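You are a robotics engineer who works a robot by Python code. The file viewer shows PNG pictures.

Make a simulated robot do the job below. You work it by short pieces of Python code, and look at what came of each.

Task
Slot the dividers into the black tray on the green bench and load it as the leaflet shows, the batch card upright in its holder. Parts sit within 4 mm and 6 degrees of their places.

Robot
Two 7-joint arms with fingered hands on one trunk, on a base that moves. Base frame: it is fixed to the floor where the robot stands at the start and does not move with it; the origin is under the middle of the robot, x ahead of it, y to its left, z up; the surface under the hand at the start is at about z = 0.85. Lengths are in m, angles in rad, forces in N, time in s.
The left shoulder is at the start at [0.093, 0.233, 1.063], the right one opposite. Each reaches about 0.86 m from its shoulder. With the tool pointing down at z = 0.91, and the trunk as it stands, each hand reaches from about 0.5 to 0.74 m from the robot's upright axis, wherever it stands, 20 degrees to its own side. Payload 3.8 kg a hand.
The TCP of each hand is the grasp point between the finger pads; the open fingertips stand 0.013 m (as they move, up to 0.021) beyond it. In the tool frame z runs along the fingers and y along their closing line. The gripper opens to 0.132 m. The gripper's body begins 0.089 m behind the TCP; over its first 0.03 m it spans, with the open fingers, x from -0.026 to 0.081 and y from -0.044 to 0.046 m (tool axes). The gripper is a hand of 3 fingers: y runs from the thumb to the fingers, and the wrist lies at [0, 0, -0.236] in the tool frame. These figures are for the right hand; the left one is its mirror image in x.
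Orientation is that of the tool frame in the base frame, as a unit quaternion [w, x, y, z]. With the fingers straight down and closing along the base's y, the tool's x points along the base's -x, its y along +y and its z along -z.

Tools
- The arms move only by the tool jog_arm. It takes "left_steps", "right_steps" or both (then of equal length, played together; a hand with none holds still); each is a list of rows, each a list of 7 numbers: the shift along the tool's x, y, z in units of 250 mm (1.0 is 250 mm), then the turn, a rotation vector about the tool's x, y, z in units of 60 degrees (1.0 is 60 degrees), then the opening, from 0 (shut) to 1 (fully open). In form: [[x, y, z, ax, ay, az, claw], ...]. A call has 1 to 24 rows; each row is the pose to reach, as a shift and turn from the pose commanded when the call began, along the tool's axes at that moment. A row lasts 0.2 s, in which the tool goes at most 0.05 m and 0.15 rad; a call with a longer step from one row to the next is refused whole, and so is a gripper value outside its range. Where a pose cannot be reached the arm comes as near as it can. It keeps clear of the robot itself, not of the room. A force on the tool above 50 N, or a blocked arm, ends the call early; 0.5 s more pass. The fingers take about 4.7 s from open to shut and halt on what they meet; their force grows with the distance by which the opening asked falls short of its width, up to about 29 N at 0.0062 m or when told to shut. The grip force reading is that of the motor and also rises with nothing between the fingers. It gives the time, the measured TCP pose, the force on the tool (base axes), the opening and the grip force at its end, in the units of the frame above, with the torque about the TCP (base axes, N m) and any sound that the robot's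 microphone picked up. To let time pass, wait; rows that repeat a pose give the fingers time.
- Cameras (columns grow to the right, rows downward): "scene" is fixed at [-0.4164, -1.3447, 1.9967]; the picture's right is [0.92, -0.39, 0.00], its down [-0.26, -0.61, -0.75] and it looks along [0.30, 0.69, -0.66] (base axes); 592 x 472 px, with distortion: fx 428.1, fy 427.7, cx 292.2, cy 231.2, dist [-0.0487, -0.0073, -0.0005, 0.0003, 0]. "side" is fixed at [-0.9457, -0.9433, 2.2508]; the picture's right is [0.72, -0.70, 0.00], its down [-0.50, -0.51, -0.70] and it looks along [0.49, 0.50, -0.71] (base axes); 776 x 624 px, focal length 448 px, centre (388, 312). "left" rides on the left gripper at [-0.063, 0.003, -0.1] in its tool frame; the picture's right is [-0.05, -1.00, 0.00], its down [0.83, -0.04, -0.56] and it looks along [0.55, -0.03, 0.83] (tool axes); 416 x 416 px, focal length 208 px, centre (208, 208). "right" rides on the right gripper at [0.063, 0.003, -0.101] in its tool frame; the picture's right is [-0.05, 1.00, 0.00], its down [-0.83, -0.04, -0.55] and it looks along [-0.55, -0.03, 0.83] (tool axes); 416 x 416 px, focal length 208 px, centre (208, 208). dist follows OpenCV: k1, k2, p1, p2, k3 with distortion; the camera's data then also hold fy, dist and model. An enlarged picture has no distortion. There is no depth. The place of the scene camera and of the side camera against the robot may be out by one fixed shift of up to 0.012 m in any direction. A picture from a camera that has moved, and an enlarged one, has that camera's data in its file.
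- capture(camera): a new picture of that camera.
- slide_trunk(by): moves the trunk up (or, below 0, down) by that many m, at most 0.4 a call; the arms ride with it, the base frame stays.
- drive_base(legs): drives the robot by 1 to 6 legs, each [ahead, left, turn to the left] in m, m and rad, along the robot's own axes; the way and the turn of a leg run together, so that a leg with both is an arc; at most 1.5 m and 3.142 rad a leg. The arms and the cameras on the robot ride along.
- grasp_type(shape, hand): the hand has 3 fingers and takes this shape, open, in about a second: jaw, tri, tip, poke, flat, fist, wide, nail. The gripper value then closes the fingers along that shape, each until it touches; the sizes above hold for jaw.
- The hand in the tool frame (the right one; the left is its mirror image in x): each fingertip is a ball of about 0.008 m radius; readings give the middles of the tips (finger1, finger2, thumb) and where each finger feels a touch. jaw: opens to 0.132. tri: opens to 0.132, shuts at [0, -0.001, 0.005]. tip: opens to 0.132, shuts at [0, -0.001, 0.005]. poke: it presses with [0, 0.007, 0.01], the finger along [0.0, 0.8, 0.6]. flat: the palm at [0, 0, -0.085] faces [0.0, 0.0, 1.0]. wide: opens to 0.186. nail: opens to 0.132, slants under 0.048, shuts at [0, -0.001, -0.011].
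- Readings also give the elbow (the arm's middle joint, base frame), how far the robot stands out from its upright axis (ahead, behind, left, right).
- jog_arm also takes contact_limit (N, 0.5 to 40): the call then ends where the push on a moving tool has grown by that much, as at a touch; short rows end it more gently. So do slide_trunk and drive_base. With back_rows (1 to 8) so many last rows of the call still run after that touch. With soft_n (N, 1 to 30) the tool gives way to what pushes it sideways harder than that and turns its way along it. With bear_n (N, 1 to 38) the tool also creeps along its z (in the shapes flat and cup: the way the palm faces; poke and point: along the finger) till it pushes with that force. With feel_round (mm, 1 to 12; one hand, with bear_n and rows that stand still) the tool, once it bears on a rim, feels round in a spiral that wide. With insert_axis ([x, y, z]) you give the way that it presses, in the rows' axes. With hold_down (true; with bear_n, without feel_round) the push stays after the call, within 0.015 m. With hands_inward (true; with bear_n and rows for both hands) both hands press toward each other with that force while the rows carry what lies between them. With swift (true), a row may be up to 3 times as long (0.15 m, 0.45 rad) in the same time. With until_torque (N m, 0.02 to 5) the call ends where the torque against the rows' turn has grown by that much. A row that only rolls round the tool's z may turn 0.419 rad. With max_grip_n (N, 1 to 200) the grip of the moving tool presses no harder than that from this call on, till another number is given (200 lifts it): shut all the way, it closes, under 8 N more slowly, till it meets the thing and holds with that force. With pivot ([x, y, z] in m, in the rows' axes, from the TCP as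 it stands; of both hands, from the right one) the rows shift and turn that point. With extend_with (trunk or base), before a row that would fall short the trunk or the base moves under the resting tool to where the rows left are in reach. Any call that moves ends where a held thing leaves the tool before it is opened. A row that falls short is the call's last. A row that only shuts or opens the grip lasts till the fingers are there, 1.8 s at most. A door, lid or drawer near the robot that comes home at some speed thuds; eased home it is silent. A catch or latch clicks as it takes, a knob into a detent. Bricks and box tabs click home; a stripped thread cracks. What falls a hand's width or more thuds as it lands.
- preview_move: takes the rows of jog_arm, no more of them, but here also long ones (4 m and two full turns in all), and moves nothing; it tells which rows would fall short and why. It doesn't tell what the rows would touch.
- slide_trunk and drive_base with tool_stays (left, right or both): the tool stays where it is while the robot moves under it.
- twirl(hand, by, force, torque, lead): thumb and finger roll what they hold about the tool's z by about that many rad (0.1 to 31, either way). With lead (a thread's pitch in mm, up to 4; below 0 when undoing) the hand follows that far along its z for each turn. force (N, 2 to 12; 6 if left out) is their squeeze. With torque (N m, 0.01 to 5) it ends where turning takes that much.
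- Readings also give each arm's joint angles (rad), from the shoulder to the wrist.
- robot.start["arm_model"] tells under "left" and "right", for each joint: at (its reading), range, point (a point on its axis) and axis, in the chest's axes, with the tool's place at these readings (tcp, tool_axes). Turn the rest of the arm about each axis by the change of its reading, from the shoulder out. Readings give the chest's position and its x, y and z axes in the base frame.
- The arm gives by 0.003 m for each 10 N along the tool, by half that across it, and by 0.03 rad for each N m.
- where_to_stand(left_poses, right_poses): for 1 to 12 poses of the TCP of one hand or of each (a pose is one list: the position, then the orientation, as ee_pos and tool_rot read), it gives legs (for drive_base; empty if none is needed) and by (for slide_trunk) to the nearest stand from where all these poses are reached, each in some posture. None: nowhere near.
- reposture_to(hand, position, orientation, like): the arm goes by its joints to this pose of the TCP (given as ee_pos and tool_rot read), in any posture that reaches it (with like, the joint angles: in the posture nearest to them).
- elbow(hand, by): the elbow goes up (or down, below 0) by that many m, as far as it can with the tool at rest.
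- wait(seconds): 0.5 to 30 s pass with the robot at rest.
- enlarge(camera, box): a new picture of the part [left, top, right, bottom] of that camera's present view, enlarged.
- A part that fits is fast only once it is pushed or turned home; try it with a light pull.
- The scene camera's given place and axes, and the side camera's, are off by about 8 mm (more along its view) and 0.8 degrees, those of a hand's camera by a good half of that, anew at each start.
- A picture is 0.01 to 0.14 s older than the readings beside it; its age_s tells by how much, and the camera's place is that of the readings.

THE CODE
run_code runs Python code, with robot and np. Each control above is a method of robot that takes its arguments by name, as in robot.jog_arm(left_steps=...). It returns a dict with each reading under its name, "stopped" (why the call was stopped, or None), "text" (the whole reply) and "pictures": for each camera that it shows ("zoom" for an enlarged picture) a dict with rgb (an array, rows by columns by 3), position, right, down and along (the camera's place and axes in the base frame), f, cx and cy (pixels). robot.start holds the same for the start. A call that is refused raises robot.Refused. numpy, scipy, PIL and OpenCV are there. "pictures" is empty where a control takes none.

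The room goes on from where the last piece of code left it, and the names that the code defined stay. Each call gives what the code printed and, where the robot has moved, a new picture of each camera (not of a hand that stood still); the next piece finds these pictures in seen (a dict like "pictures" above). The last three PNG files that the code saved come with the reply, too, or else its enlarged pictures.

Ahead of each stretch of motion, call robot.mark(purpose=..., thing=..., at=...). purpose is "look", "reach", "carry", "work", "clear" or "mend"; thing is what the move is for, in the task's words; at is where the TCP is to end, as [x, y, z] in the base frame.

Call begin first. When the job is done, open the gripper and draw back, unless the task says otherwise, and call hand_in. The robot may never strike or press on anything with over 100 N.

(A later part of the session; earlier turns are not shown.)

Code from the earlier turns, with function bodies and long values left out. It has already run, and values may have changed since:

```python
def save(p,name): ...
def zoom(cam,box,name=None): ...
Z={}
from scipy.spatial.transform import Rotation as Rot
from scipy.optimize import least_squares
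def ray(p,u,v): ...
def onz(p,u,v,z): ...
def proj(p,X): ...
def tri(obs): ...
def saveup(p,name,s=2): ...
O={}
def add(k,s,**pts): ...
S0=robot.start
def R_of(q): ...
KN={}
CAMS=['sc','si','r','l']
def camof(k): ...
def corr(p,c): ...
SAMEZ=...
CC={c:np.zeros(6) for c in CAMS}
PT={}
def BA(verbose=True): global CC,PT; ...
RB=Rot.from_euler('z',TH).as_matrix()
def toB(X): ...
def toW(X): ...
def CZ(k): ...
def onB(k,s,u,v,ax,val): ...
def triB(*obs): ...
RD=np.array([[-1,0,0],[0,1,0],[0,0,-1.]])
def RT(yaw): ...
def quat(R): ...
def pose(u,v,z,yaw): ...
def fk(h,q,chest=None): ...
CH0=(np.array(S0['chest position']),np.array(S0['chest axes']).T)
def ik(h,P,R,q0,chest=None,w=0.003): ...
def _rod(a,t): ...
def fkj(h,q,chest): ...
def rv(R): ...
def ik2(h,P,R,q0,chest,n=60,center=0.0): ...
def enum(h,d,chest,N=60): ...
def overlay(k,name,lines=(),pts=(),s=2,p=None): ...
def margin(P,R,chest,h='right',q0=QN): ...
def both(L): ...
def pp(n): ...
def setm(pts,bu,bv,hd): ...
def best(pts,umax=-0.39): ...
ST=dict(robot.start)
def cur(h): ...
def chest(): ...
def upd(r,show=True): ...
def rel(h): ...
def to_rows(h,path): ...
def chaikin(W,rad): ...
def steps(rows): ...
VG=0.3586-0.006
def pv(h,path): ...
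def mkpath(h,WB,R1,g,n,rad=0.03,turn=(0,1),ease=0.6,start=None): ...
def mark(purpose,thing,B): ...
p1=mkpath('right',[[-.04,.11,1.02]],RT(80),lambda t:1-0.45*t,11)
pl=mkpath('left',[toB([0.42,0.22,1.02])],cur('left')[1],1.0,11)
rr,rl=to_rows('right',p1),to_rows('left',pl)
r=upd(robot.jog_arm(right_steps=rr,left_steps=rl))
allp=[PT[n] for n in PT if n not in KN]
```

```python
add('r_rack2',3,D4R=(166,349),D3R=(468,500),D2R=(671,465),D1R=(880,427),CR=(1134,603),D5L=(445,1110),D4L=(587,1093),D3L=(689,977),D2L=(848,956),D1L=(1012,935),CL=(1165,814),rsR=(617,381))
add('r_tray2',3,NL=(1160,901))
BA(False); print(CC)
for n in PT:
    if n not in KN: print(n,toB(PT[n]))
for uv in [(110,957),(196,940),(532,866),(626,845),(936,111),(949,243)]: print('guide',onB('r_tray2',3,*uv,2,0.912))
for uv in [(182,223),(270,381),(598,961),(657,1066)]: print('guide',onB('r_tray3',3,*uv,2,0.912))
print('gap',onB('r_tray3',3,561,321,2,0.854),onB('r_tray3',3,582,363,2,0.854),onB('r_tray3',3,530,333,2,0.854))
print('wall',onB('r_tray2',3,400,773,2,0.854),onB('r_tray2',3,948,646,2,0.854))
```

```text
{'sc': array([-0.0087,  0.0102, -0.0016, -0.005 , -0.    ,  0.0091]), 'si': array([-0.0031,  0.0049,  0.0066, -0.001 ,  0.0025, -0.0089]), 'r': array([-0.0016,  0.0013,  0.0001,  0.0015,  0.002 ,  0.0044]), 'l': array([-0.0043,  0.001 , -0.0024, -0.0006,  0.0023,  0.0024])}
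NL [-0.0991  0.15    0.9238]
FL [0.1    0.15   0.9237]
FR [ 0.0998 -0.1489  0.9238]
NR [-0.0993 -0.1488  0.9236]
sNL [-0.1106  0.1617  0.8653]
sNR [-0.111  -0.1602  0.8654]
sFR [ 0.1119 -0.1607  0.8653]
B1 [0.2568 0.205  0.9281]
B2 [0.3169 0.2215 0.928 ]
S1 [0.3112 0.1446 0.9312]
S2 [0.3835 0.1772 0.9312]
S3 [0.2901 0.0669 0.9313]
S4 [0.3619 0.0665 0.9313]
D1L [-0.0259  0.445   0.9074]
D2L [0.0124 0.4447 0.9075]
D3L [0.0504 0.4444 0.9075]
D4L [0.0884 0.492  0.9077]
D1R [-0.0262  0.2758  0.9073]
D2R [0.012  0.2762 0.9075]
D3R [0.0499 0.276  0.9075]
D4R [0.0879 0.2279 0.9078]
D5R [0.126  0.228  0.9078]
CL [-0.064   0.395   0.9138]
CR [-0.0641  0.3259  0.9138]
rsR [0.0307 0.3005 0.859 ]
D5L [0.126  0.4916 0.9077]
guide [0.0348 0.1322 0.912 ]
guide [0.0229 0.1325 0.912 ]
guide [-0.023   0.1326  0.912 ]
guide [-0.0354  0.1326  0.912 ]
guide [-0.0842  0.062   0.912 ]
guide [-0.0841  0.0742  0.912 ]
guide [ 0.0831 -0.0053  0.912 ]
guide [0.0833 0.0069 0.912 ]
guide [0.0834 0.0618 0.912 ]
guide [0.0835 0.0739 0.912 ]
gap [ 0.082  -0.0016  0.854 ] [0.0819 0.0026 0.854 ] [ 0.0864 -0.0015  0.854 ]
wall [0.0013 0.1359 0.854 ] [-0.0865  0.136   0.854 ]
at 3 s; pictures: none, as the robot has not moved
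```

```python
CMD={'right':p1[-1][:2],'left':pl[-1][:2]}
def to_rows(h,path,start=None):
    P0,R0=start or cur(h)
    return [[float(a) for a in list(R0.T@(P-P0)/0.25)+list(rv(R0.T@R)/(np.pi/3))+[g]] for P,R,g in path]
def brief(h):
    P,e=rel(h)
    print('t',ST['time_s'],'stopped:',ST['stopped'],'| pos',P,'ypr',np.round(e,2),'open',ST[h+'_opening'],'grip',ST[h+'_finger_force'],'F',np.round(np.array(ST[h+'_contact_force'])@RB,1),'M',np.round(np.array(ST[h+'_moment'])@RB,2))
    print('   q',ST[h+'_joint angles'],'tips',ST[h+'_fingertips'],'meas-cmd',(cur(h)[0]-CMD[h][0])@RB)
    known=('time_s','left_ee','left_tool','left_contact','left_mom','left_open','left_finger_f','left_shape','left_fingertips','left_joint','left_elbow','right_ee','right_tool','right_contact','right_mom','right_open','right_finger_f','right_shape','right_fingertips','right_joint','right_elbow','left joints','right joints','trunk','robot x','stands','chest')
    for l in ST['text'].split('\n'):
        if not l.startswith(known): print('   >',l)
def go(h,WB,R1,g,n,usecmd=False,rad=0.03,turn=(0,1),ease=0.6,hold=0,check=True,**kw):
    start=CMD[h] if usecmd else cur(h)
    path=mkpath(h,WB,R1,g,n,rad=rad,turn=turn,ease=ease,start=start); path+=[path[-1]]*hold
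    rows=to_rows(h,path,start)
    if check:
        t=robot.preview_move(**{h+'_steps':rows})['text']
        if 'every row is in reach' not in t: print(t); raise RuntimeError('not in reach')
    r=upd(robot.jog_arm(**{h+'_steps':rows},**kw),False)
    P,R=CMD[h]; l=np.array(rows[-1])
    CMD[h]=(P+R@l[:3]*.25,R@Rot.from_rotvec(l[3:6]*np.pi/3).as_matrix())
    if r['stopped']: CMD[h]=cur(h)
    brief(h); return r
def grip(h,g,n=1,**kw):
    r=upd(robot.jog_arm(**{h+'_steps':[[0,0,0,0,0,0,g]]*n},**kw),False); brief(h); return r
U0,V0=0.0002,0.0006; VR=0.3600; OFF=-0.006
go('right',[[.126,VR+OFF,.98],[.126,VR+OFF,.935]],RT(90),lambda t:0.55-0.38*min(1,t*1.1),13,usecmd=True,rad=[(0.08,0.04)],turn=(0,.7))
Z['r_a']=zoom('right',[88,60,328,300]); overlay('r_a','a.png',[[PT['D5L'],PT['D5R']],[PT['D4L'],PT['D4R']]],[],2)
Z['sc_a']=zoom('scene',[355,150,445,222]); overlay('sc_a','b.png',[],[],2)
```

```text
t 5.8 stopped: None | pos [0.1268 0.3526 0.9347] ypr [90.2  -0.03 -0.16] open 0.0225 grip 0.1 F [ 0.3 -0.2  0.8] M [-0.02  0.    0.02]
   q [2.037, 1.094, -1.164, 1.513, -1.433, 1.761, 1.232] tips [[0.0122, 0.0183, 0.0046], [-0.0127, 0.0181, 0.0051], [0.0001, -0.0184, 0.0032]] meas-cmd [ 0.0008 -0.0014 -0.0003]
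at 6 s; pictures: scene, right, side, a.png, b.png
```

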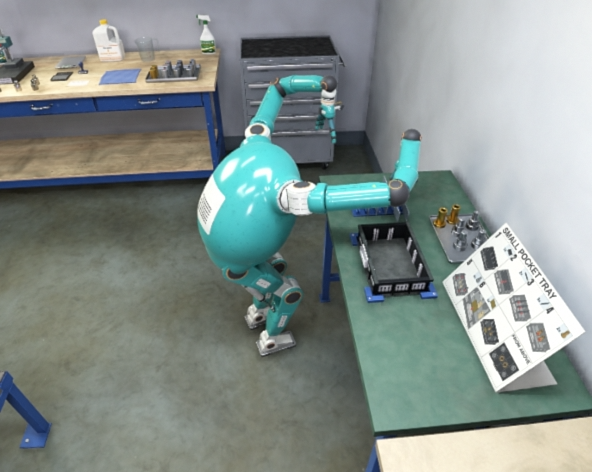

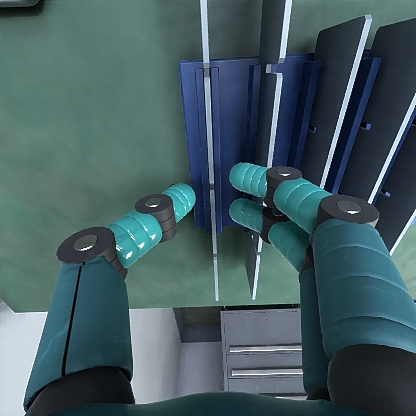

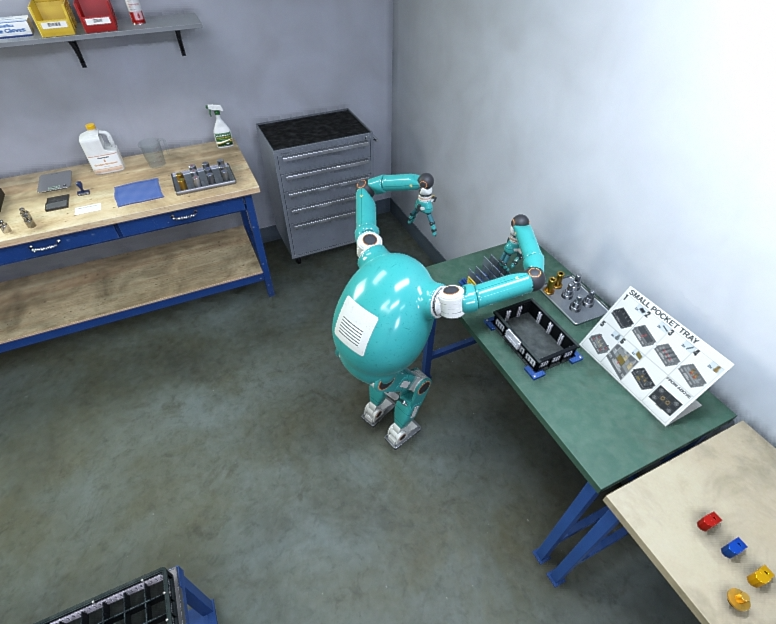

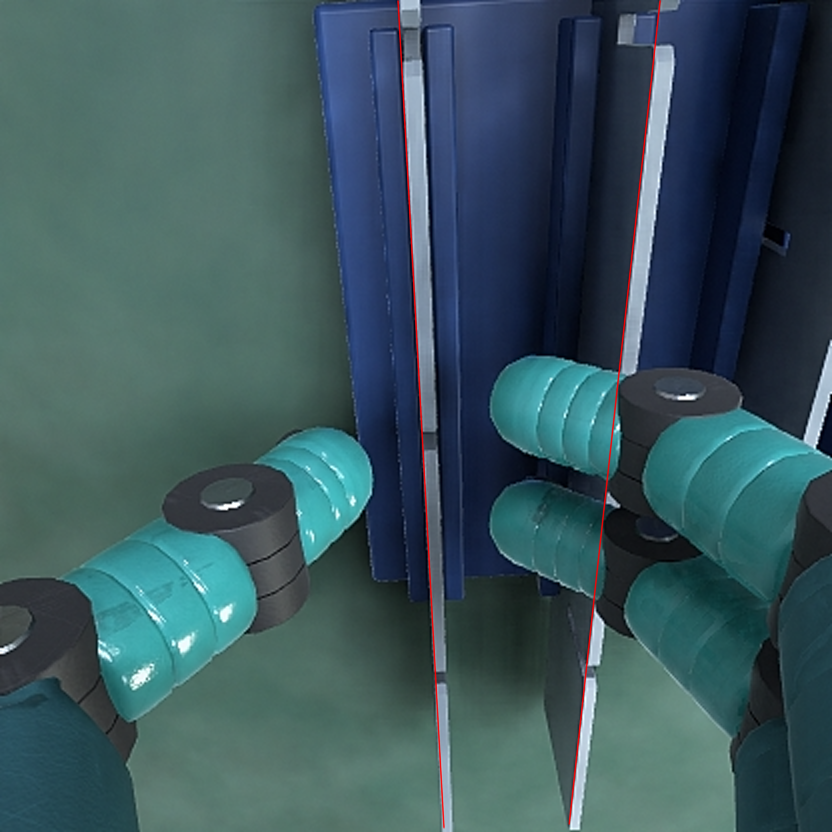

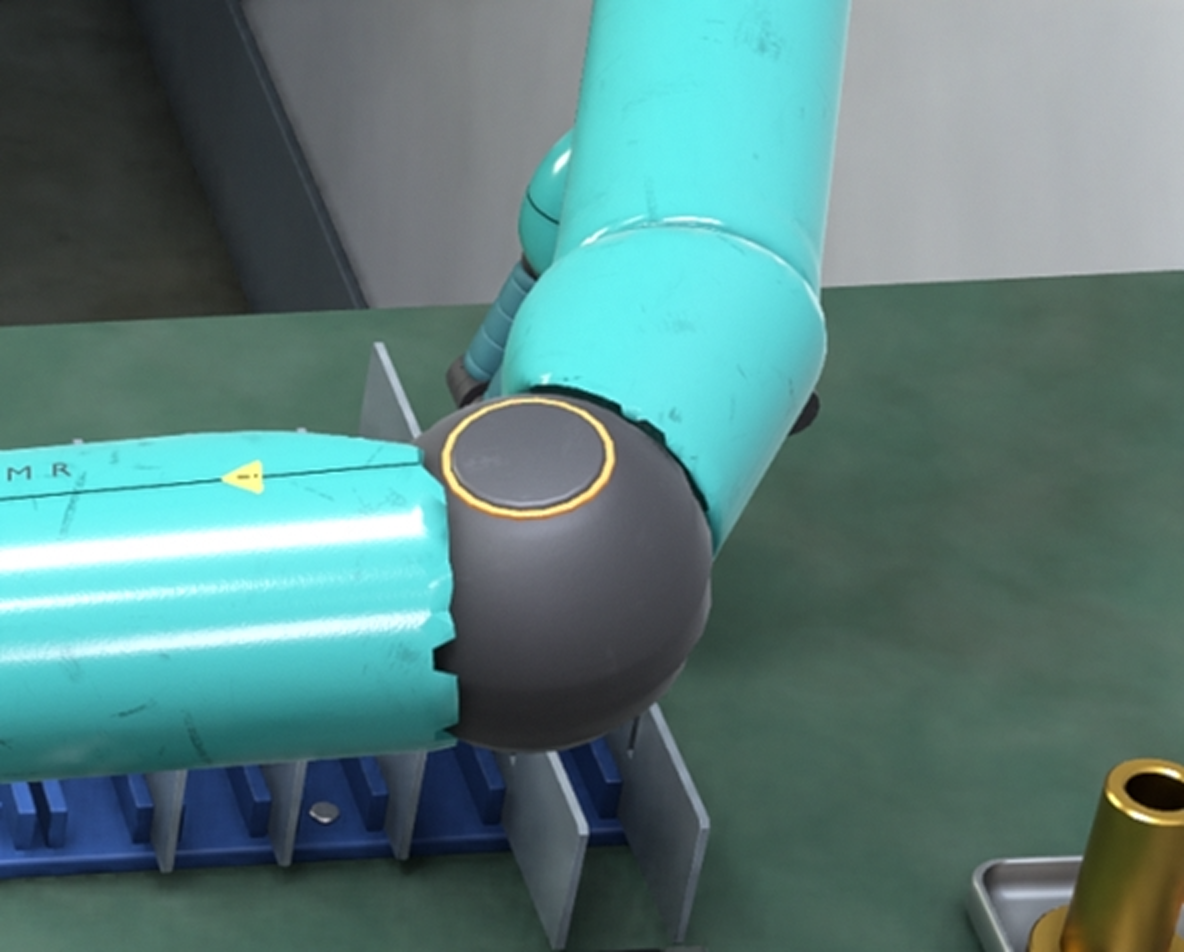

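```python
def ball(p,X,r=0.008):
    d=X-p['position']; D=np.linalg.norm(d); d=d/D; a=np.cross(d,[0.3,0.5,0.8]); a/=np.linalg.norm(a); b=np.cross(d,a)
    c=X-d*r*r/D; rr=r*np.sqrt(1-r*r/D/D)
    return [c+rr*(a*np.cos(t)+b*np.sin(t)) for t in np.linspace(0,2*np.pi,40)]
def tips(h):
    P,R=cur(h); return P+np.array(ST[h+'_fingertips'])@R.T
def onT(h,k,s,u,v,ax,val):
    o,d=ray(CZ(k),u/s,v/s); P,R=cur(h); o=R.T@(o-P); d=R.T@d
    return o+d*(val-o[ax])/d[ax]
print('finger knuckle',onT('right','r_a',2,678,390,0,0.023),onT('right','r_a',2,741,398,0,0.022),onT('right','r_a',2,619,388,0,0.022))
print('thumb knuckle',onT('right','r_a',2,228,493,0,0.011),onT('right','r_a',2,164,505,0,0.010), onT('right','r_a',2,0,628,0,0.012))
Z['r_b']=zoom('right',[150,140,280,270]); p=CZ('r_b')
overlay('r_b','a.png',[ball(p,X) for X in tips('right')]+[[PT['D5L'],PT['D5R']]],[],3)
for uv in [(412,62),(429,430),(429,450),(441,684)]: print(onB('r_a',2,*uv,2,0.9077))
for uv in [(665,50),(629,370),(590,680)]: print(onB('r_a',2,*uv,2,0.9077))
```

```text
finger knuckle [ 0.023   0.0326 -0.0209] [ 0.022   0.0399 -0.022 ] [ 0.022   0.0265 -0.0172]
thumb knuckle [ 0.011  -0.0248 -0.0197] [ 0.01   -0.0336 -0.0203] [ 0.012  -0.0428 -0.0458]
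[0.1244 0.2956 0.9077]
[0.1246 0.3577 0.9077]
[0.1248 0.3622 0.9077]
[0.1248 0.4297 0.9077]
[0.0864 0.2962 0.9077]
[0.0863 0.3472 0.9077]
[0.0871 0.4305 0.9077]
at 6 s; pictures: a.png
```

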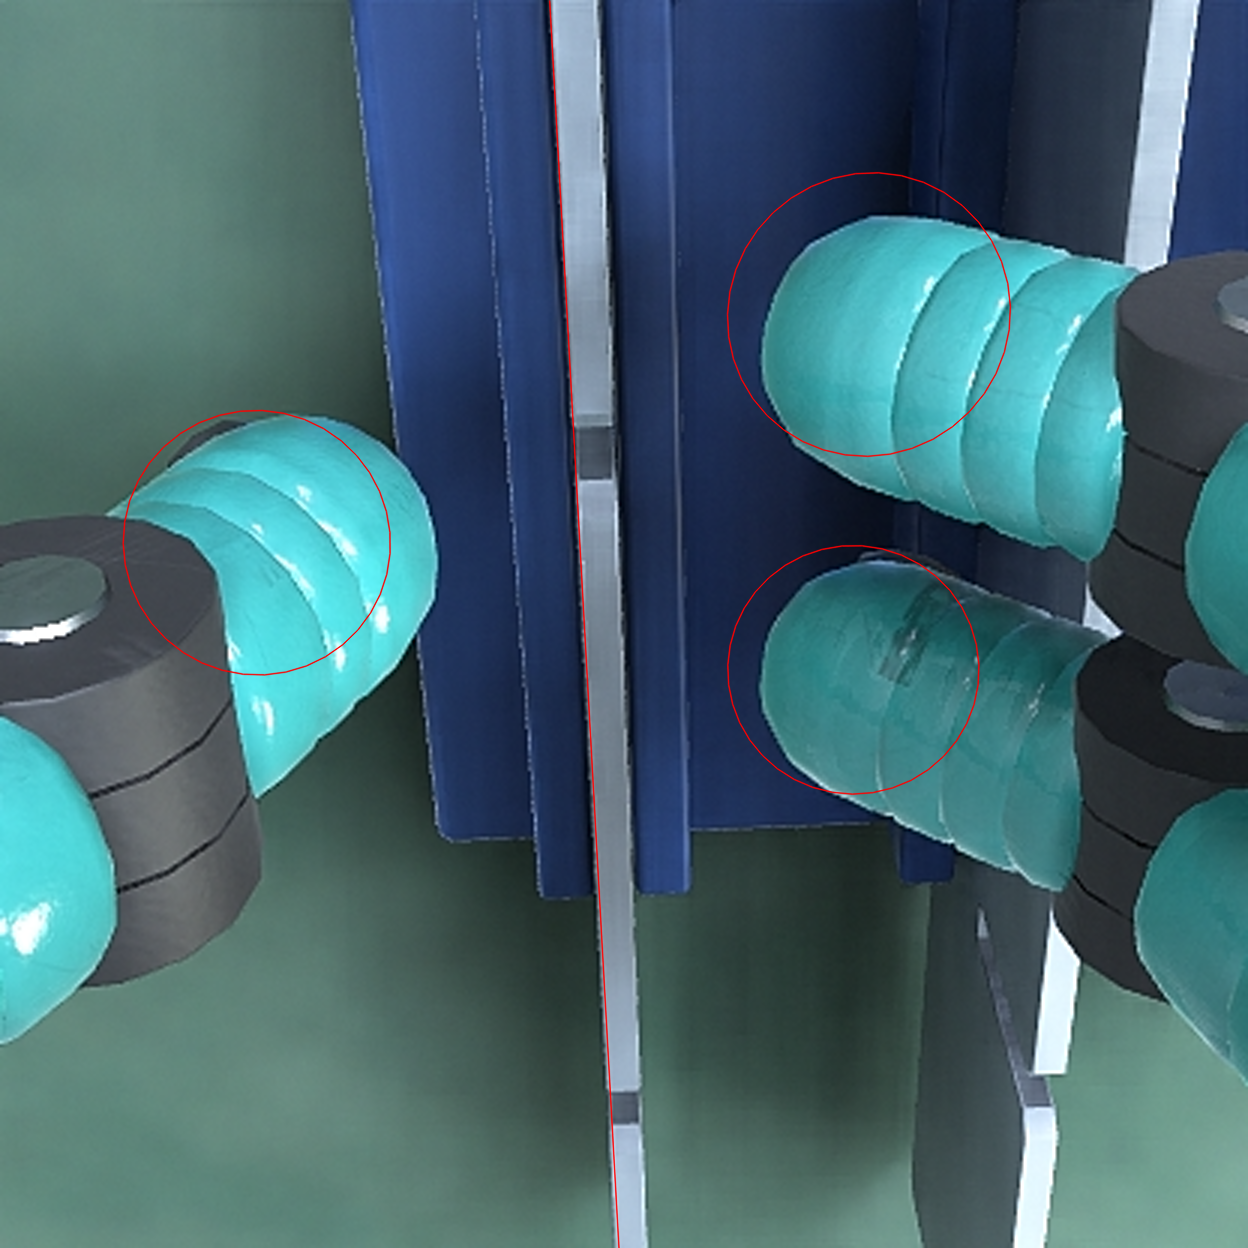

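```python
def fkB(h,q=None,ch=None):
    P,R,_,_=fkj(h,q if q is not None else ST[h+'_joint angles'],ch or chest())
    return toB(P),Rot.from_matrix(RB.T@R@RD.T).as_euler('zyx',degrees=True)
print(fkB('right',S0['right_joint angles'],CH0),toB(S0['right_ee_pos']))
print(fkB('right',[1.325, 2.201, -0.401, 2.142, -0.895, 1.681, 1.121]),[-0.0392,  0.1076,  1.0219])
print(fkB('right'),rel('right'))
print(fkB('left',S0['left_joint angles'],CH0),toB(S0['left_ee_pos']))
print(fkB('left'),rel('left'))
print(ST['text'])
for k in ['r_tray','r_a']:
    p=Z[k]; P,R=(cur('right') if k=='r_a' else (np.array(S0['right_ee_pos']),R_of(S0['right_tool_rot'])))
    print(R.T@(p['position']-P),R.T@p['along'],R.T@p['right'])
```

```text
(array([-0.0683,  0.0984,  1.1991]), array([18.9695,  0.0111, -0.0192])) [-0.0687  0.1001  1.1986]
(array([-0.0398,  0.1078,  1.0206]), array([80.0549,  0.2914,  0.0137])) [-0.0392, 0.1076, 1.0219]
(array([0.126 , 0.3531, 0.9337]), array([90.1243, -0.0297, -0.0998])) (array([0.1268, 0.3526, 0.9347]), array([90.1952, -0.027 , -0.1598]))
(array([-0.0475,  0.4517,  0.9874]), array([19.0088,  0.1106,  0.0548])) [-0.047   0.4528  0.987 ]
(array([-0.1497,  0.6901,  1.0196]), array([18.9405,  0.0115, -0.0049])) (array([-0.1479,  0.6905,  1.0203]), array([19.,  0., -0.]))
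time_s: 5.8
left_ee_pos: [0.42, 0.2186, 1.0203]
left_tool_rot: [0.0, 0.0, 1.0, 0.0]
left_contact_force: [0.2, 0.4, -0.2]
left_moment: [-0.01, 0.03, 0.03]
left_opening: 0.1318
left_finger_force: 0.1
left_shape: jaw
left_fingertips: [[-0.0119, 0.0745, 0.0048], [0.0116, 0.0748, 0.0061], [-0.0001, -0.0752, 0.0037]]
left_joint angles: [2.19, 1.433, -1.075, 2.021, -1.1, 1.847, -0.386]
left_elbow: [0.2899, 0.4704, 1.1628]
right_ee_pos: [0.5697, -0.1903, 0.9347]
right_tool_rot: [-0.001, -0.582, 0.813, -0.001]
right_contact_force: [0.2, -0.3, 0.8]
right_moment: [-0.02, 0.01, 0.02]
right_opening: 0.0225
right_finger_force: 0.1
right_shape: jaw
right_fingertips: [[0.0122, 0.0183, 0.0046], [-0.0127, 0.0181, 0.0051], [0.0001, -0.0184, 0.0032]]
right_joint angles: [2.037, 1.094, -1.164, 1.513, -1.433, 1.761, 1.232]
right_elbow: [0.3659, -0.4008, 1.1135]
right joints allow a turn about the tool's z of: [1.745, -4.189]
trunk travel left (down, up): [-0.352, 0.129]
robot x, y, heading: [0.0034, -0.0012, -0.003]
stands out: [0.632, 0.28, 0.537, 0.469]
chest position: [0.0455, 0.0, 1.0513]
chest axes: [[0.8762, 0.0, -0.4819], [0.0, 1.0, 0.0], [0.4819, 0.0, 0.8762]]
[ 0.0633  0.0027 -0.1001] [-0.5537 -0.0278  0.8322] [-0.05    0.9987  0.0001]
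[ 0.0617  0.0045 -0.1006] [-0.5557 -0.0311  0.8308] [-0.0552  0.9985  0.0005]
at 6 s; pictures: none, as the robot has not moved
```

```python
dW=np.array([-0.0001,-0.0015,0.0002])
CMD['right']=(CMD['right'][0]+dW,CMD['right'][1])
CMD['left']=(CMD['left'][0]+np.array([-0.0004,-0.0008,0.0]),CMD['left'][1])
MOUNT={}
for h,sx in [('right',1),('left',-1)]:
    al=np.array([-0.5547*sx,-0.0295,0.8315]); al/=np.linalg.norm(al)
    ri=np.array([-0.0531,0.9986*sx,0]); ri-=al*(ri@al); ri/=np.linalg.norm(ri)
    MOUNT[h]=(np.array([0.063*sx,0.003,-0.1005]),np.array([ri,np.cross(al,ri),al]).T)
def setpose(p,h,T):
    p['position']=T[0]+T[1]@MOUNT[h][0]; p['right'],p['down'],p['along']=(T[1]@MOUNT[h][1]).T; p['T']=T
T0=(np.array(S0['right_ee_pos'])+dW,RD); T1=(p1[-1][0]+dW+[0,-.0005,.0007],R_of([-0.0005, -0.508, 0.861, 0.003])); TL0=(np.array([0.4376,-0.0398,0.987]),RD)
STOP={}
for k in Z:
    if k in('r_rack','r_tray','r_parts','r_gR','r_hold'): setpose(Z[k],'right',T0); STOP[k]=0
    if k in('r_rack2','r_tray2','r_tray3'): setpose(Z[k],'right',T1); STOP[k]=1
    if k in('r_a','r_b'): setpose(Z[k],'right',CMD['right']); STOP[k]=2
    if k in('l_rack','l_body'): setpose(Z[k],'left',TL0); STOP[k]=3
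def toolpic(k,h):
    Z[k+'T']=dict(Z[k]); setpose(Z[k+'T'],h,(np.zeros(3),np.eye(3))); return k+'T'
add(toolpic('r_b','right'),3,bt=(304,548),b1=(904,358),b2=(887,686))
KN['b1'],KN['b2'],KN['bt']=np.array([[.012,.0182,.005],[-.012,.0182,.005],[0,-.0186,.0036]])
def BA(verbose=True):
    global CC,PT,SC
    names=[n for n in O if n not in KN and len(O[n])>=2]
    used={k for n in O for k in O[n]}; stops=sorted({STOP[k] for k in used if k in STOP}); b=24+6*len(stops)
    x0=np.concatenate([CC[c] for c in CAMS]+[np.zeros(6*len(stops))]+[tri([(corr(Z[k],CC[camof(k)]),*uv) for k,uv in O[n].items()])[0] for n in names])
    def res(x,rep=False):
        cc={c:x[6*i:6*i+6] for i,c in enumerate(CAMS)}
        sc={c:x[24+6*i:30+6*i] for i,c in enumerate(stops)}
        P={n:x[b+3*i:b+3+3*i] for i,n in enumerate(names)}; P.update(KN)
        cz={k:corr(Z[k],cc[camof(k)]+(sc[STOP[k]] if k in STOP else 0)) for k in used}
        r=[];info=[]
        for n in P:
            if n not in O: continue
            for k,uv in O[n].items():
                q=cz[k]; dist=(P[n]-q['position'])@q['along']
                e=(proj(q,P[n])-uv)*dist/q['f']
                s=(0.0006 if k.endswith('T') else 0.0012) if n in KN else 0.0004
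                r+=list(e/s); info.append((n,k,e*1000))
        for g in SAMEZ:
            z=np.array([P[n][2] for n in g if n in P]); r+=list((z-z.mean())/0.0003)
        for c in CAMS:
            sp,sr=(0.009,0.009) if c in('sc','si') else (0.003,0.005)
            r+=list(cc[c][:3]/sp)+list(cc[c][3:]/sr)
        for c in stops: r+=list(sc[c][:3]/0.0005)+list(sc[c][3:]/0.002)
        if rep: return cc,P,info,sc
        return np.array(r)
    s=least_squares(res,x0,x_scale=0.001)
    CC,PT,info,SC=res(s.x,True)
    cov=np.linalg.inv(s.jac.T@s.jac); sd=np.sqrt(np.diag(cov))
    print('cost',s.cost,len(s.fun))
    for i,c in enumerate(CAMS): print(c,CC[c],sd[6*i:6*i+6])
    if verbose:
        print(SC)
        for i,n in enumerate(names): print(n,toB(PT[n]))
        for n,k,e in info:
            if np.linalg.norm(e)>0.9: print('res',n,k,e)
for n in ['rf1','rf2','rth','rw']: KN[n]=KN[n]+dW
for n in ['lf1','lf2','lth','lw']: KN[n]=KN[n]+[-.0004,-.0008,0]
# notch shoulders (end of top face, +v side of the notch)
add('r_a',2,n51=(412,62),n52=(429,450),n53=(441,684),n41=(665,50),n43=(590,680))
add('r_rack2',3,n51=(126,631),n52=(256,826),n53=(364,988),n41=(311,601),n43=(519,966))
add('r_rack',3,n51=(334,959),n52=(561,1012),n53=(778,1064),n41=(396,846))
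BA()
```

```text
cost 40.338837355382445 295
sc [-0.0068  0.0118 -0.0027 -0.0044 -0.001   0.0099] [0.0024 0.0022 0.0031 0.0013 0.0014 0.0018]
si [-0.001   0.0044  0.0047 -0.0015  0.0018 -0.0082] [0.0029 0.0027 0.0031 0.0012 0.0014 0.0017]
r [-0.0023  0.0013 -0.0003  0.003   0.0017  0.0031] [0.0004 0.0004 0.0008 0.0019 0.002  0.002 ]
l [-0.003   0.0014 -0.003  -0.0007  0.0038  0.0013] [0.0011 0.0013 0.001  0.0041 0.0036 0.0033]
{0: array([ 0.0002, -0.0001,  0.0003, -0.    ,  0.0009,  0.0009]), 1: array([ 0.    , -0.0005, -0.0004,  0.002 , -0.0002,  0.0004]), 2: array([ 0.0003,  0.0006,  0.0002, -0.0013,  0.0008, -0.0003]), 3: array([-0.0001,  0.    , -0.0001, -0.0001,  0.0006,  0.0002])}
NL [-0.099   0.1482  0.9243]
FL [0.0999 0.1481 0.9243]
FR [ 0.0997 -0.1508  0.9243]
NR [-0.0993 -0.1507  0.9242]
sNL [-0.1106  0.1599  0.866 ]
sNR [-0.1111 -0.1621  0.866 ]
sFR [ 0.1115 -0.1627  0.866 ]
B1 [0.2565 0.2029 0.9285]
B2 [0.3163 0.2193 0.9284]
S1 [0.3109 0.1425 0.9315]
S2 [0.3829 0.175  0.9315]
S3 [0.2898 0.065  0.9316]
S4 [0.3615 0.0645 0.9315]
D1L [-0.0261  0.443   0.9081]
D2L [0.0122 0.4428 0.9081]
D3L [0.0502 0.4424 0.9082]
D4L [0.0881 0.4898 0.9085]
D1R [-0.0262  0.2739  0.908 ]
D2R [0.012  0.2743 0.9082]
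D3R [0.0498 0.274  0.9082]
D4R [0.0877 0.2258 0.9086]
D5R [0.1257 0.2258 0.9085]
CL [-0.0641  0.393   0.9145]
CR [-0.0641  0.3239  0.9146]
rsR [0.0306 0.2986 0.8597]
D5L [0.1255 0.4894 0.9085]
n51 [0.1257 0.2947 0.9078]
n52 [0.126  0.3621 0.9074]
n53 [0.126  0.4295 0.9078]
n41 [0.0878 0.2949 0.9078]
n43 [0.0881 0.4308 0.9071]
res FR si_tray [ 0.391  -0.9228]
res lf1 si_hand [-0.9146 -0.5489]
res lf2 si_hand [-1.0455 -0.0147]
res lw si_hand [-0.4066  1.2572]
res rf2 sc_hand [-0.9529 -0.3785]
res bt r_bT [-0.6008  0.9974]
at 6 s; pictures: none, as the robot has not moved
```

```python
U0,V0=0.0004,-0.0013; VR=0.3581
def go(h,WB,R1,g,n,rad=0.03,turn=(0,1),ease=0.6,hold=0,check=True,then=None,**kw):
    start=CMD[h]
    path=mkpath(h,WB,R1,g,n,rad=rad,turn=turn,ease=ease,start=start); path+=[path[-1]]*hold
    if then is not None: path+=[(path[-1][0],path[-1][1],then)]
    return play(h,path,check,**kw)
def play(h,path,check=True,**kw):
    rows=to_rows(h,path,CMD[h])
    if check:
        t=robot.preview_move(**{h+'_steps':rows})['text']
        if 'every row is in reach' not in t: print(t); raise RuntimeError('not in reach')
    r=upd(robot.jog_arm(**{h+'_steps':rows},**kw),False)
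    CMD[h]=path[-1][:2]
    if r['stopped']: CMD[h]=cur(h)
    brief(h); print('   fk',*fkB(h)); return r
mark('reach','first long divider',[.1261,VR+OFF,.897])
go('right',[[.1261,VR+OFF,.897]],RT(90),0.115,5)
grip('right',0.0,2,max_grip_n=20)
print(ST['text'])
```

```text
t 7.3 stopped: None | pos [0.1257 0.3533 0.8971] ypr [90.2  -0.03 -0.16] open 0.015 grip 0.0 F [ 2.8 -0.7  0.8] M [ 0.01  0.08 -0.03]
   q [1.969, 1.096, -1.178, 1.55, -1.473, 1.695, 1.241] tips [[0.0124, 0.015, 0.0051], [-0.0122, 0.0151, 0.0046], [-0.0005, -0.0151, 0.0039]] meas-cmd [-0.0004  0.0012  0.0001]
   > right_touch: [[0.0109, 0.0414, -0.0107], [-0.0118, 0.0412, -0.0112], -]
   fk [0.1266 0.3524 0.8955] [90.1201 -0.0741 -0.0996]
t 8.6 stopped: None | pos [0.1267 0.3527 0.8959] ypr [90.2  -0.03 -0.16] open 0.0008 grip 20.2 F [ 0.1  0.8 -0.8] M [-0.    0.03 -0.02]
   q [1.969, 1.096, -1.178, 1.552, -1.473, 1.695, 1.243] tips [[0.0125, 0.007, 0.0051], [-0.0119, 0.0064, 0.0044], [-0.0002, -0.0069, 0.0027]] meas-cmd [ 0.0006  0.0006 -0.0011]
   > left_mean force: [-0.14, 0.02, -0.01]
   > right_mean force: [-0.07, 0.2, 0.36]
   > right_touch: [[0.0119, 0.0023, 0.0044], [-0.0118, 0.0025, 0.0036], [-0.0008, -0.0008, 0.003]]
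time_s: 8.6
left_ee_pos: [0.42, 0.2186, 1.0203]
left_tool_rot: [0.0, 0.0, 1.0, 0.0]
left_contact_force: [1.2, -1.0, -0.4]
left_mean force: [-0.14, 0.02, -0.01]
left_moment: [-0.02, 0.01, 0.01]
left_opening: 0.1318
left_finger_force: 0.1
left_shape: jaw
left_fingertips: [[-0.0119, 0.0745, 0.0048], [0.0116, 0.0748, 0.0061], [-0.0001, -0.0752, 0.0037]]
left_joint angles: [2.19, 1.433, -1.075, 2.021, -1.1, 1.847, -0.386]
left_elbow: [0.2899, 0.4704, 1.1628]
right_ee_pos: [0.5697, -0.1902, 0.8959]
right_tool_rot: [-0.001, -0.582, 0.813, -0.001]
right_contact_force: [0.3, 0.7, -0.8]
right_mean force: [-0.07, 0.2, 0.36]
right_moment: [0.01, 0.03, -0.02]
right_opening: 0.0008
right_finger_force: 20.2
right_shape: jaw
right_fingertips: [[0.0125, 0.007, 0.0051], [-0.0119, 0.0064, 0.0044], [-0.0002, -0.0069, 0.0027]]
right_touch: [[0.0119, 0.0023, 0.0044], [-0.0118, 0.0025, 0.0036], [-0.0008, -0.0008, 0.003]]
right_joint angles: [1.969, 1.096, -1.178, 1.552, -1.473, 1.695, 1.243]
right_elbow: [0.3676, -0.4063, 1.0962]
right joints allow a turn about the tool's z of: [1.745, -4.189]
trunk travel left (down, up): [-0.352, 0.129]
robot x, y, heading: [0.0034, -0.0012, -0.003]
stands out: [0.624, 0.28, 0.537, 0.473]
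chest position: [0.0455, 0.0, 1.0512]
chest axes: [[0.8762, 0.0, -0.4819], [0.0, 1.0, 0.0], [0.4819, 0.0, 0.8762]]
at 9 s; pictures: scene, right, side
```

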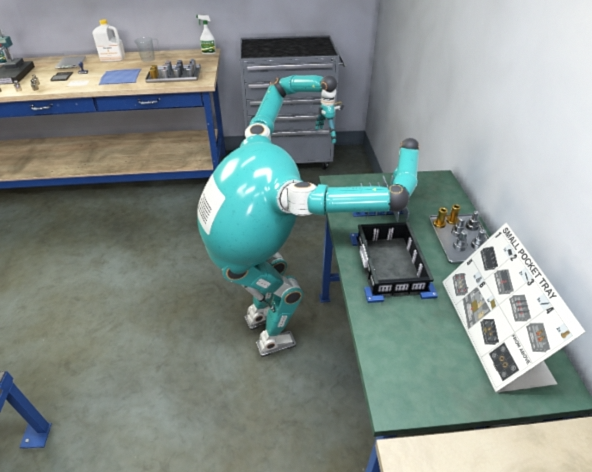

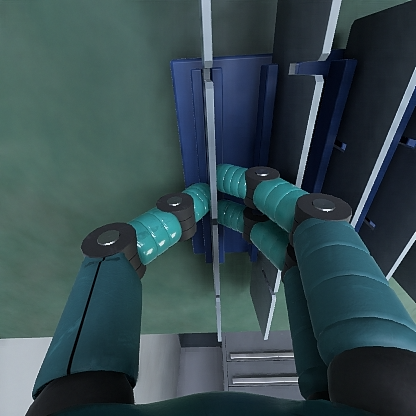

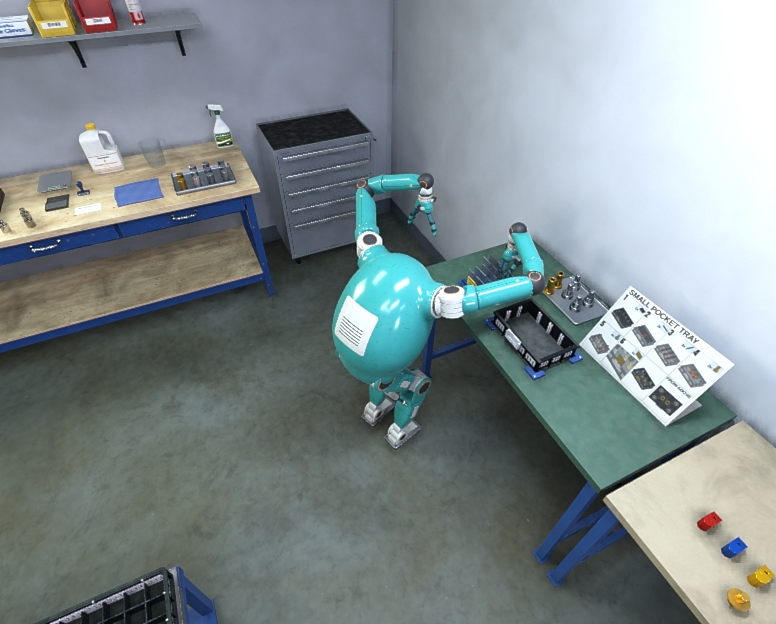

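```python
def hz(h,k,box):
    Z[k]=zoom(h,box); setpose(Z[k],h,CMD[h]); return CZ(k)
def box3(T,half):
    P,R=T; c=np.array([[x,y,z] for x in(-1,1) for y in(-1,1) for z in(-1,1)])*half@R.T+P
    return [[c[a],c[b]] for a,b in [(0,1),(2,3),(4,5),(6,7),(0,2),(1,3),(4,6),(5,7),(0,4),(1,5),(2,6),(3,7)]]
HL=np.array([.0015,.1335,.025])
T5=(toW([.1259,VR,.8835]),RB); T4=(toW([.0879,VR,.8835]),RB)
hz('right','r_c',[100,0,416,350]); overlay('r_c','a.png',box3(T5,HL)+box3(T4,HL),[],3)
Z['si_a']=zoom('side',[458,240,538,304]); overlay('si_a','b.png',box3(T5,HL)+box3(T4,HL),[],2)
Z['sc_a']=zoom('scene',[375,195,425,235]); overlay('sc_a','c.png',box3(T5,HL)+box3(T4,HL),[],2)
```

```text
at 9 s; pictures: a.png, b.png, c.png
```

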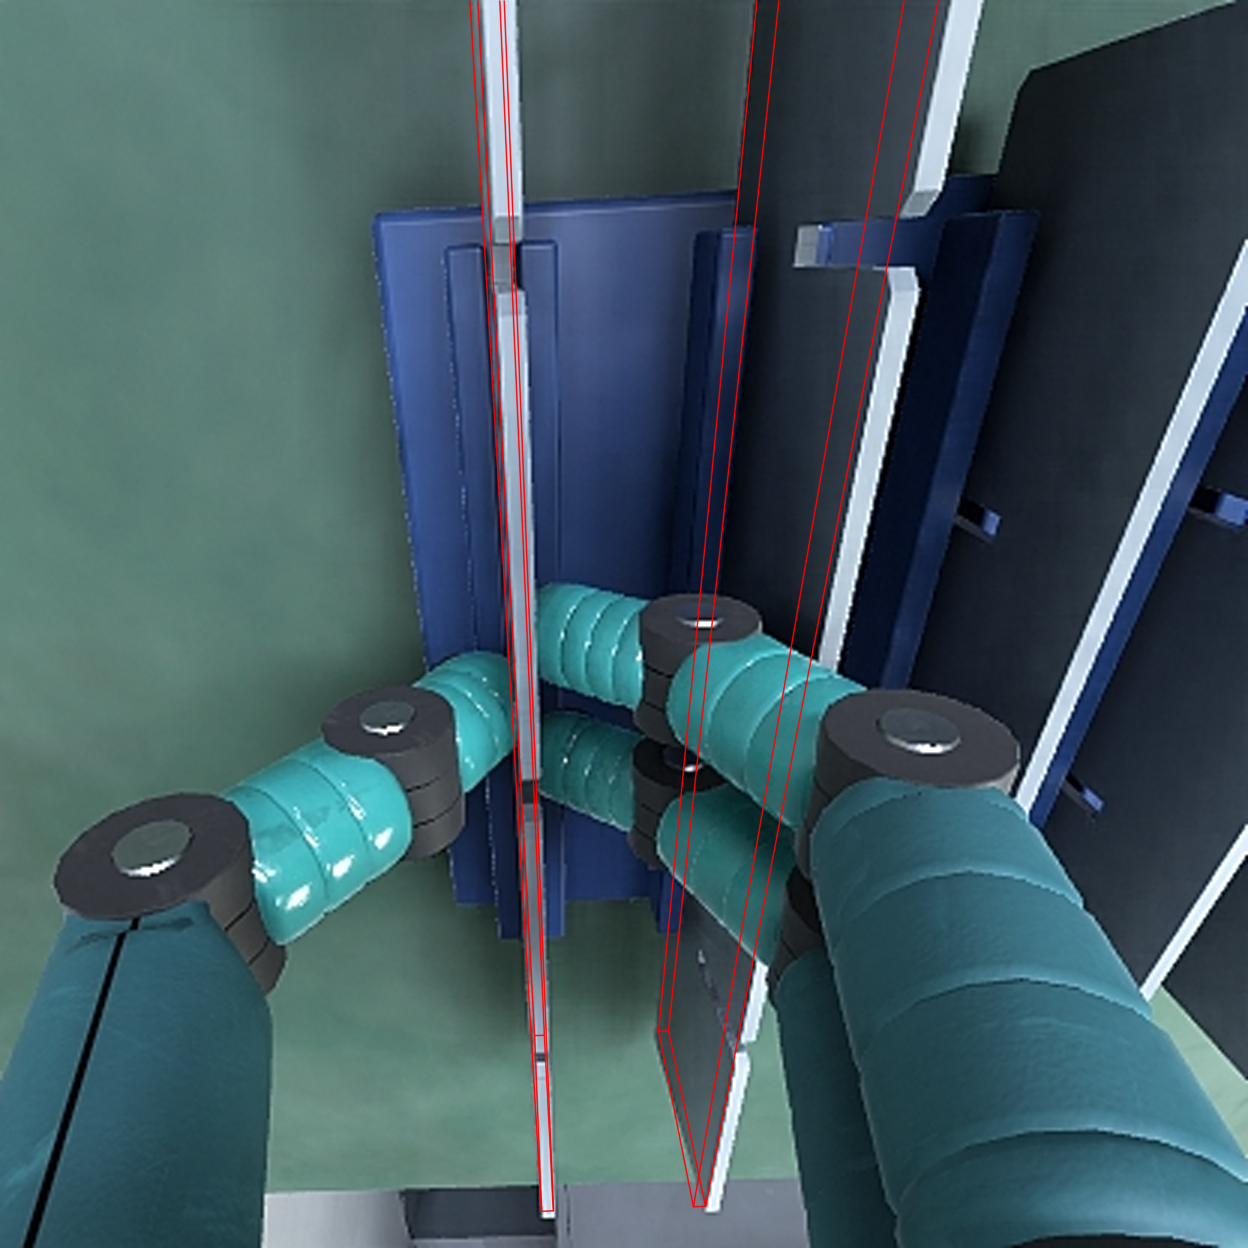

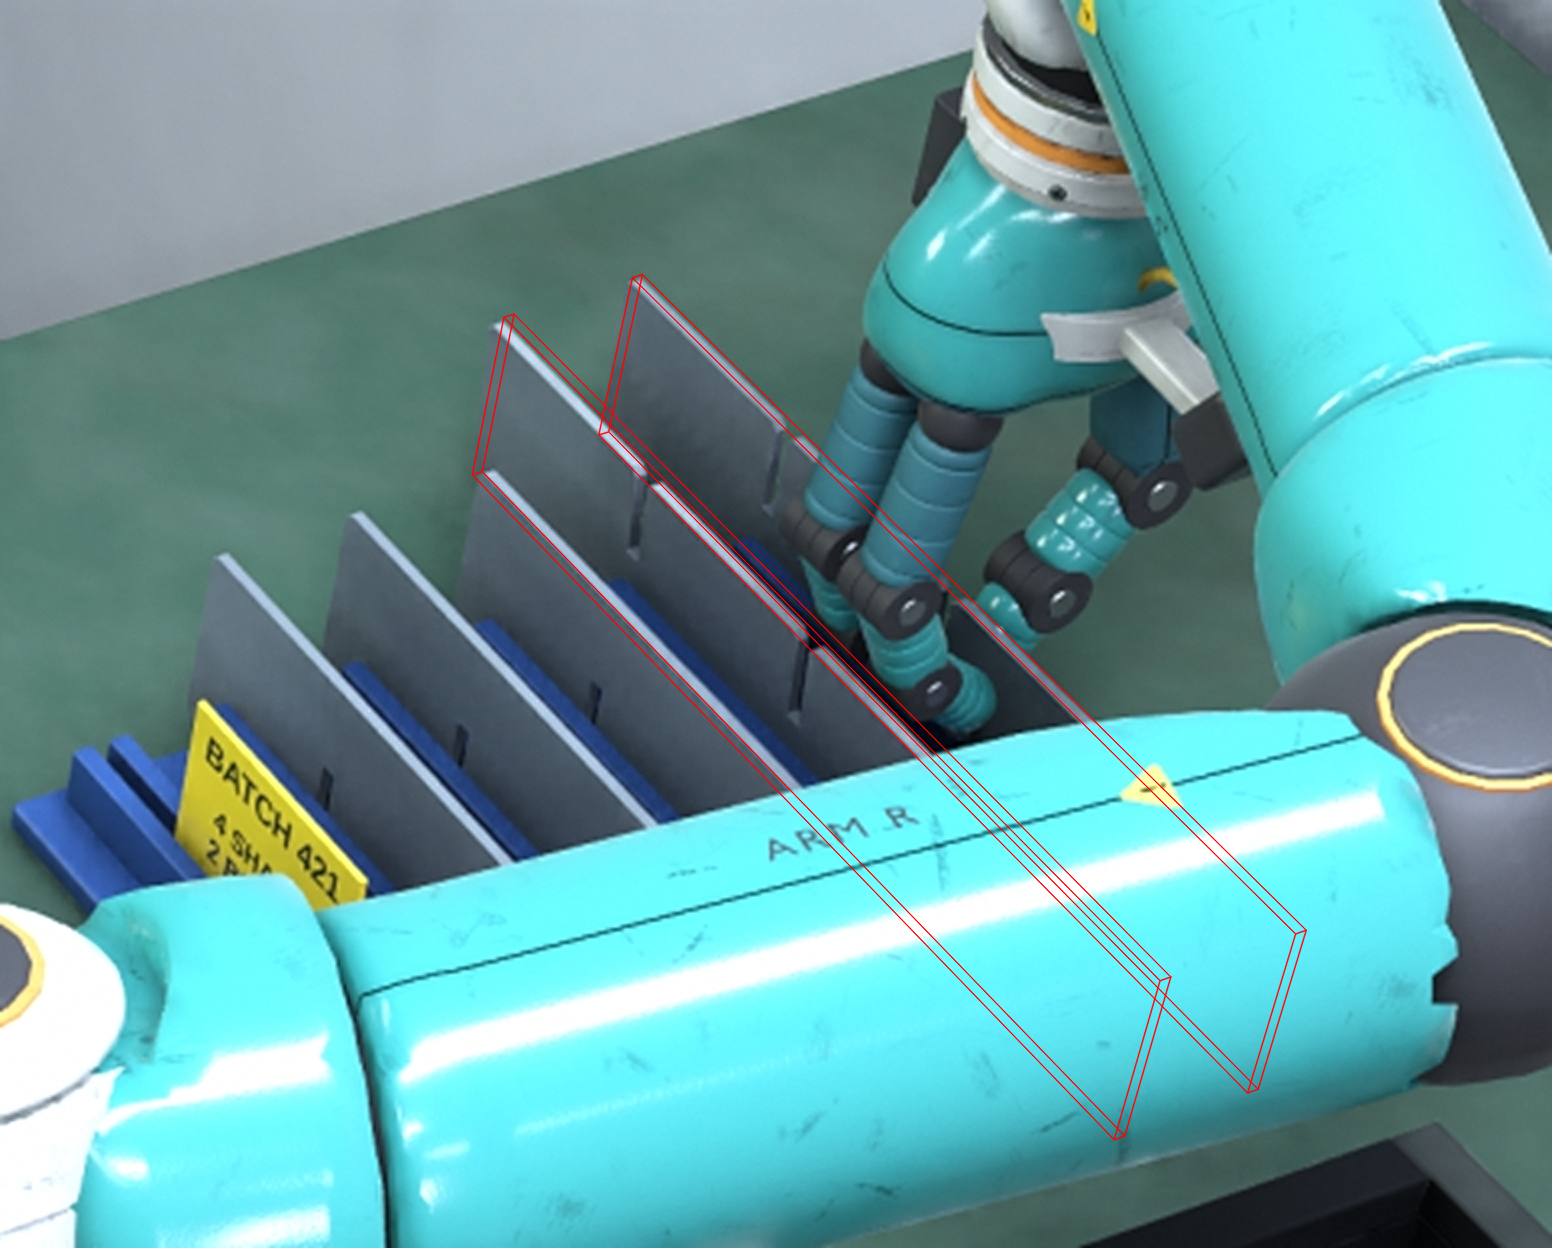

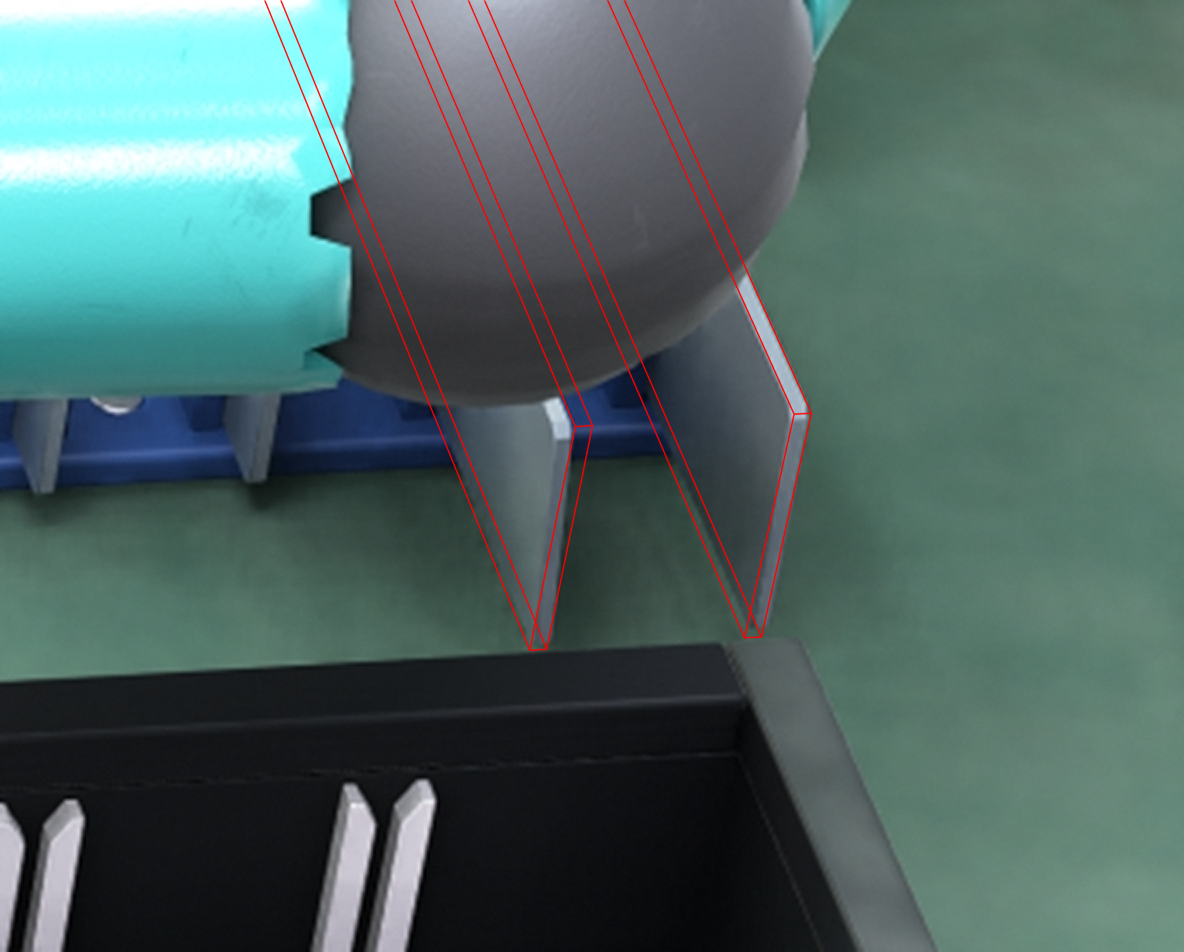

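```python
mark('carry','first long divider',[U0+.029,V0+OFF,.892])
go('right',[[.1261,VR+OFF,.983],[U0+.029,V0+OFF,.983],[U0+.029,V0+OFF,.970]],RT(90),0.0,20,rad=[(0.025,0.03),(0.04,0.012)],hold=1)
def held(h):
    P,R=CMD[h]; return (P+R@HT[0],R@HT[1])
Rg=RT(90); HT=(Rg.T@(T5[0]-toW([.1261,VR+OFF,.897])),Rg.T@RB)
def trayL():
    L=[([toW([U0+a*.087,V0+b*.1353,.9243]) for a,b in[(1,1),(1,-1),(-1,-1),(-1,1),(1,1)]],(0,255,0))]
    for u in(-.029,.029):
        for v in(-.130,.130): L.append(([toW([U0+u,V0+v,.854]),toW([U0+u,V0+v,.912])],(0,255,0)))
    for u in(-.082,.082):
        for v in(-.0675,0,.0675): L.append(([toW([U0+u,V0+v,.854]),toW([U0+u,V0+v,.912])],(0,255,0)))
    return L
hz('right','r_c',[140,210,290,360]); overlay('r_c','a.png',box3(held('right'),HL)+trayL(),[],3)
Z['sc_a']=zoom('scene',[385,245,445,293]); overlay('sc_a','b.png',box3(held('right'),HL)+trayL(),[],2)
Z['si_a']=zoom('side',[490,285,590,365]); overlay('si_a','c.png',box3(held('right'),HL)+trayL(),[],2)
```

```text
t 13.0 stopped: None | pos [ 0.0288 -0.006   0.9706] ypr [90.2  -0.03 -0.16] open 0.0007 grip 19.9 F [ 0.6 -0.2  0.1] M [ 0.03 -0.02  0.02]
   q [1.881, 2.187, -1.199, 1.923, -1.189, 1.686, 0.567] tips [[0.0125, 0.007, 0.0051], [-0.0119, 0.0064, 0.0044], [-0.0002, -0.0069, 0.0027]] meas-cmd [-0.0006  0.0013  0.0006]
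   > right_touch: [[0.0119, 0.0018, 0.0053], [-0.0119, 0.0018, 0.0046], [0.0002, -0.0015, 0.0047]]
   fk [ 0.0279 -0.0061  0.9701] [90.1232 -0.0824 -0.0945]
at 13 s; pictures: scene, right, side, a.png, b.png, c.png
```

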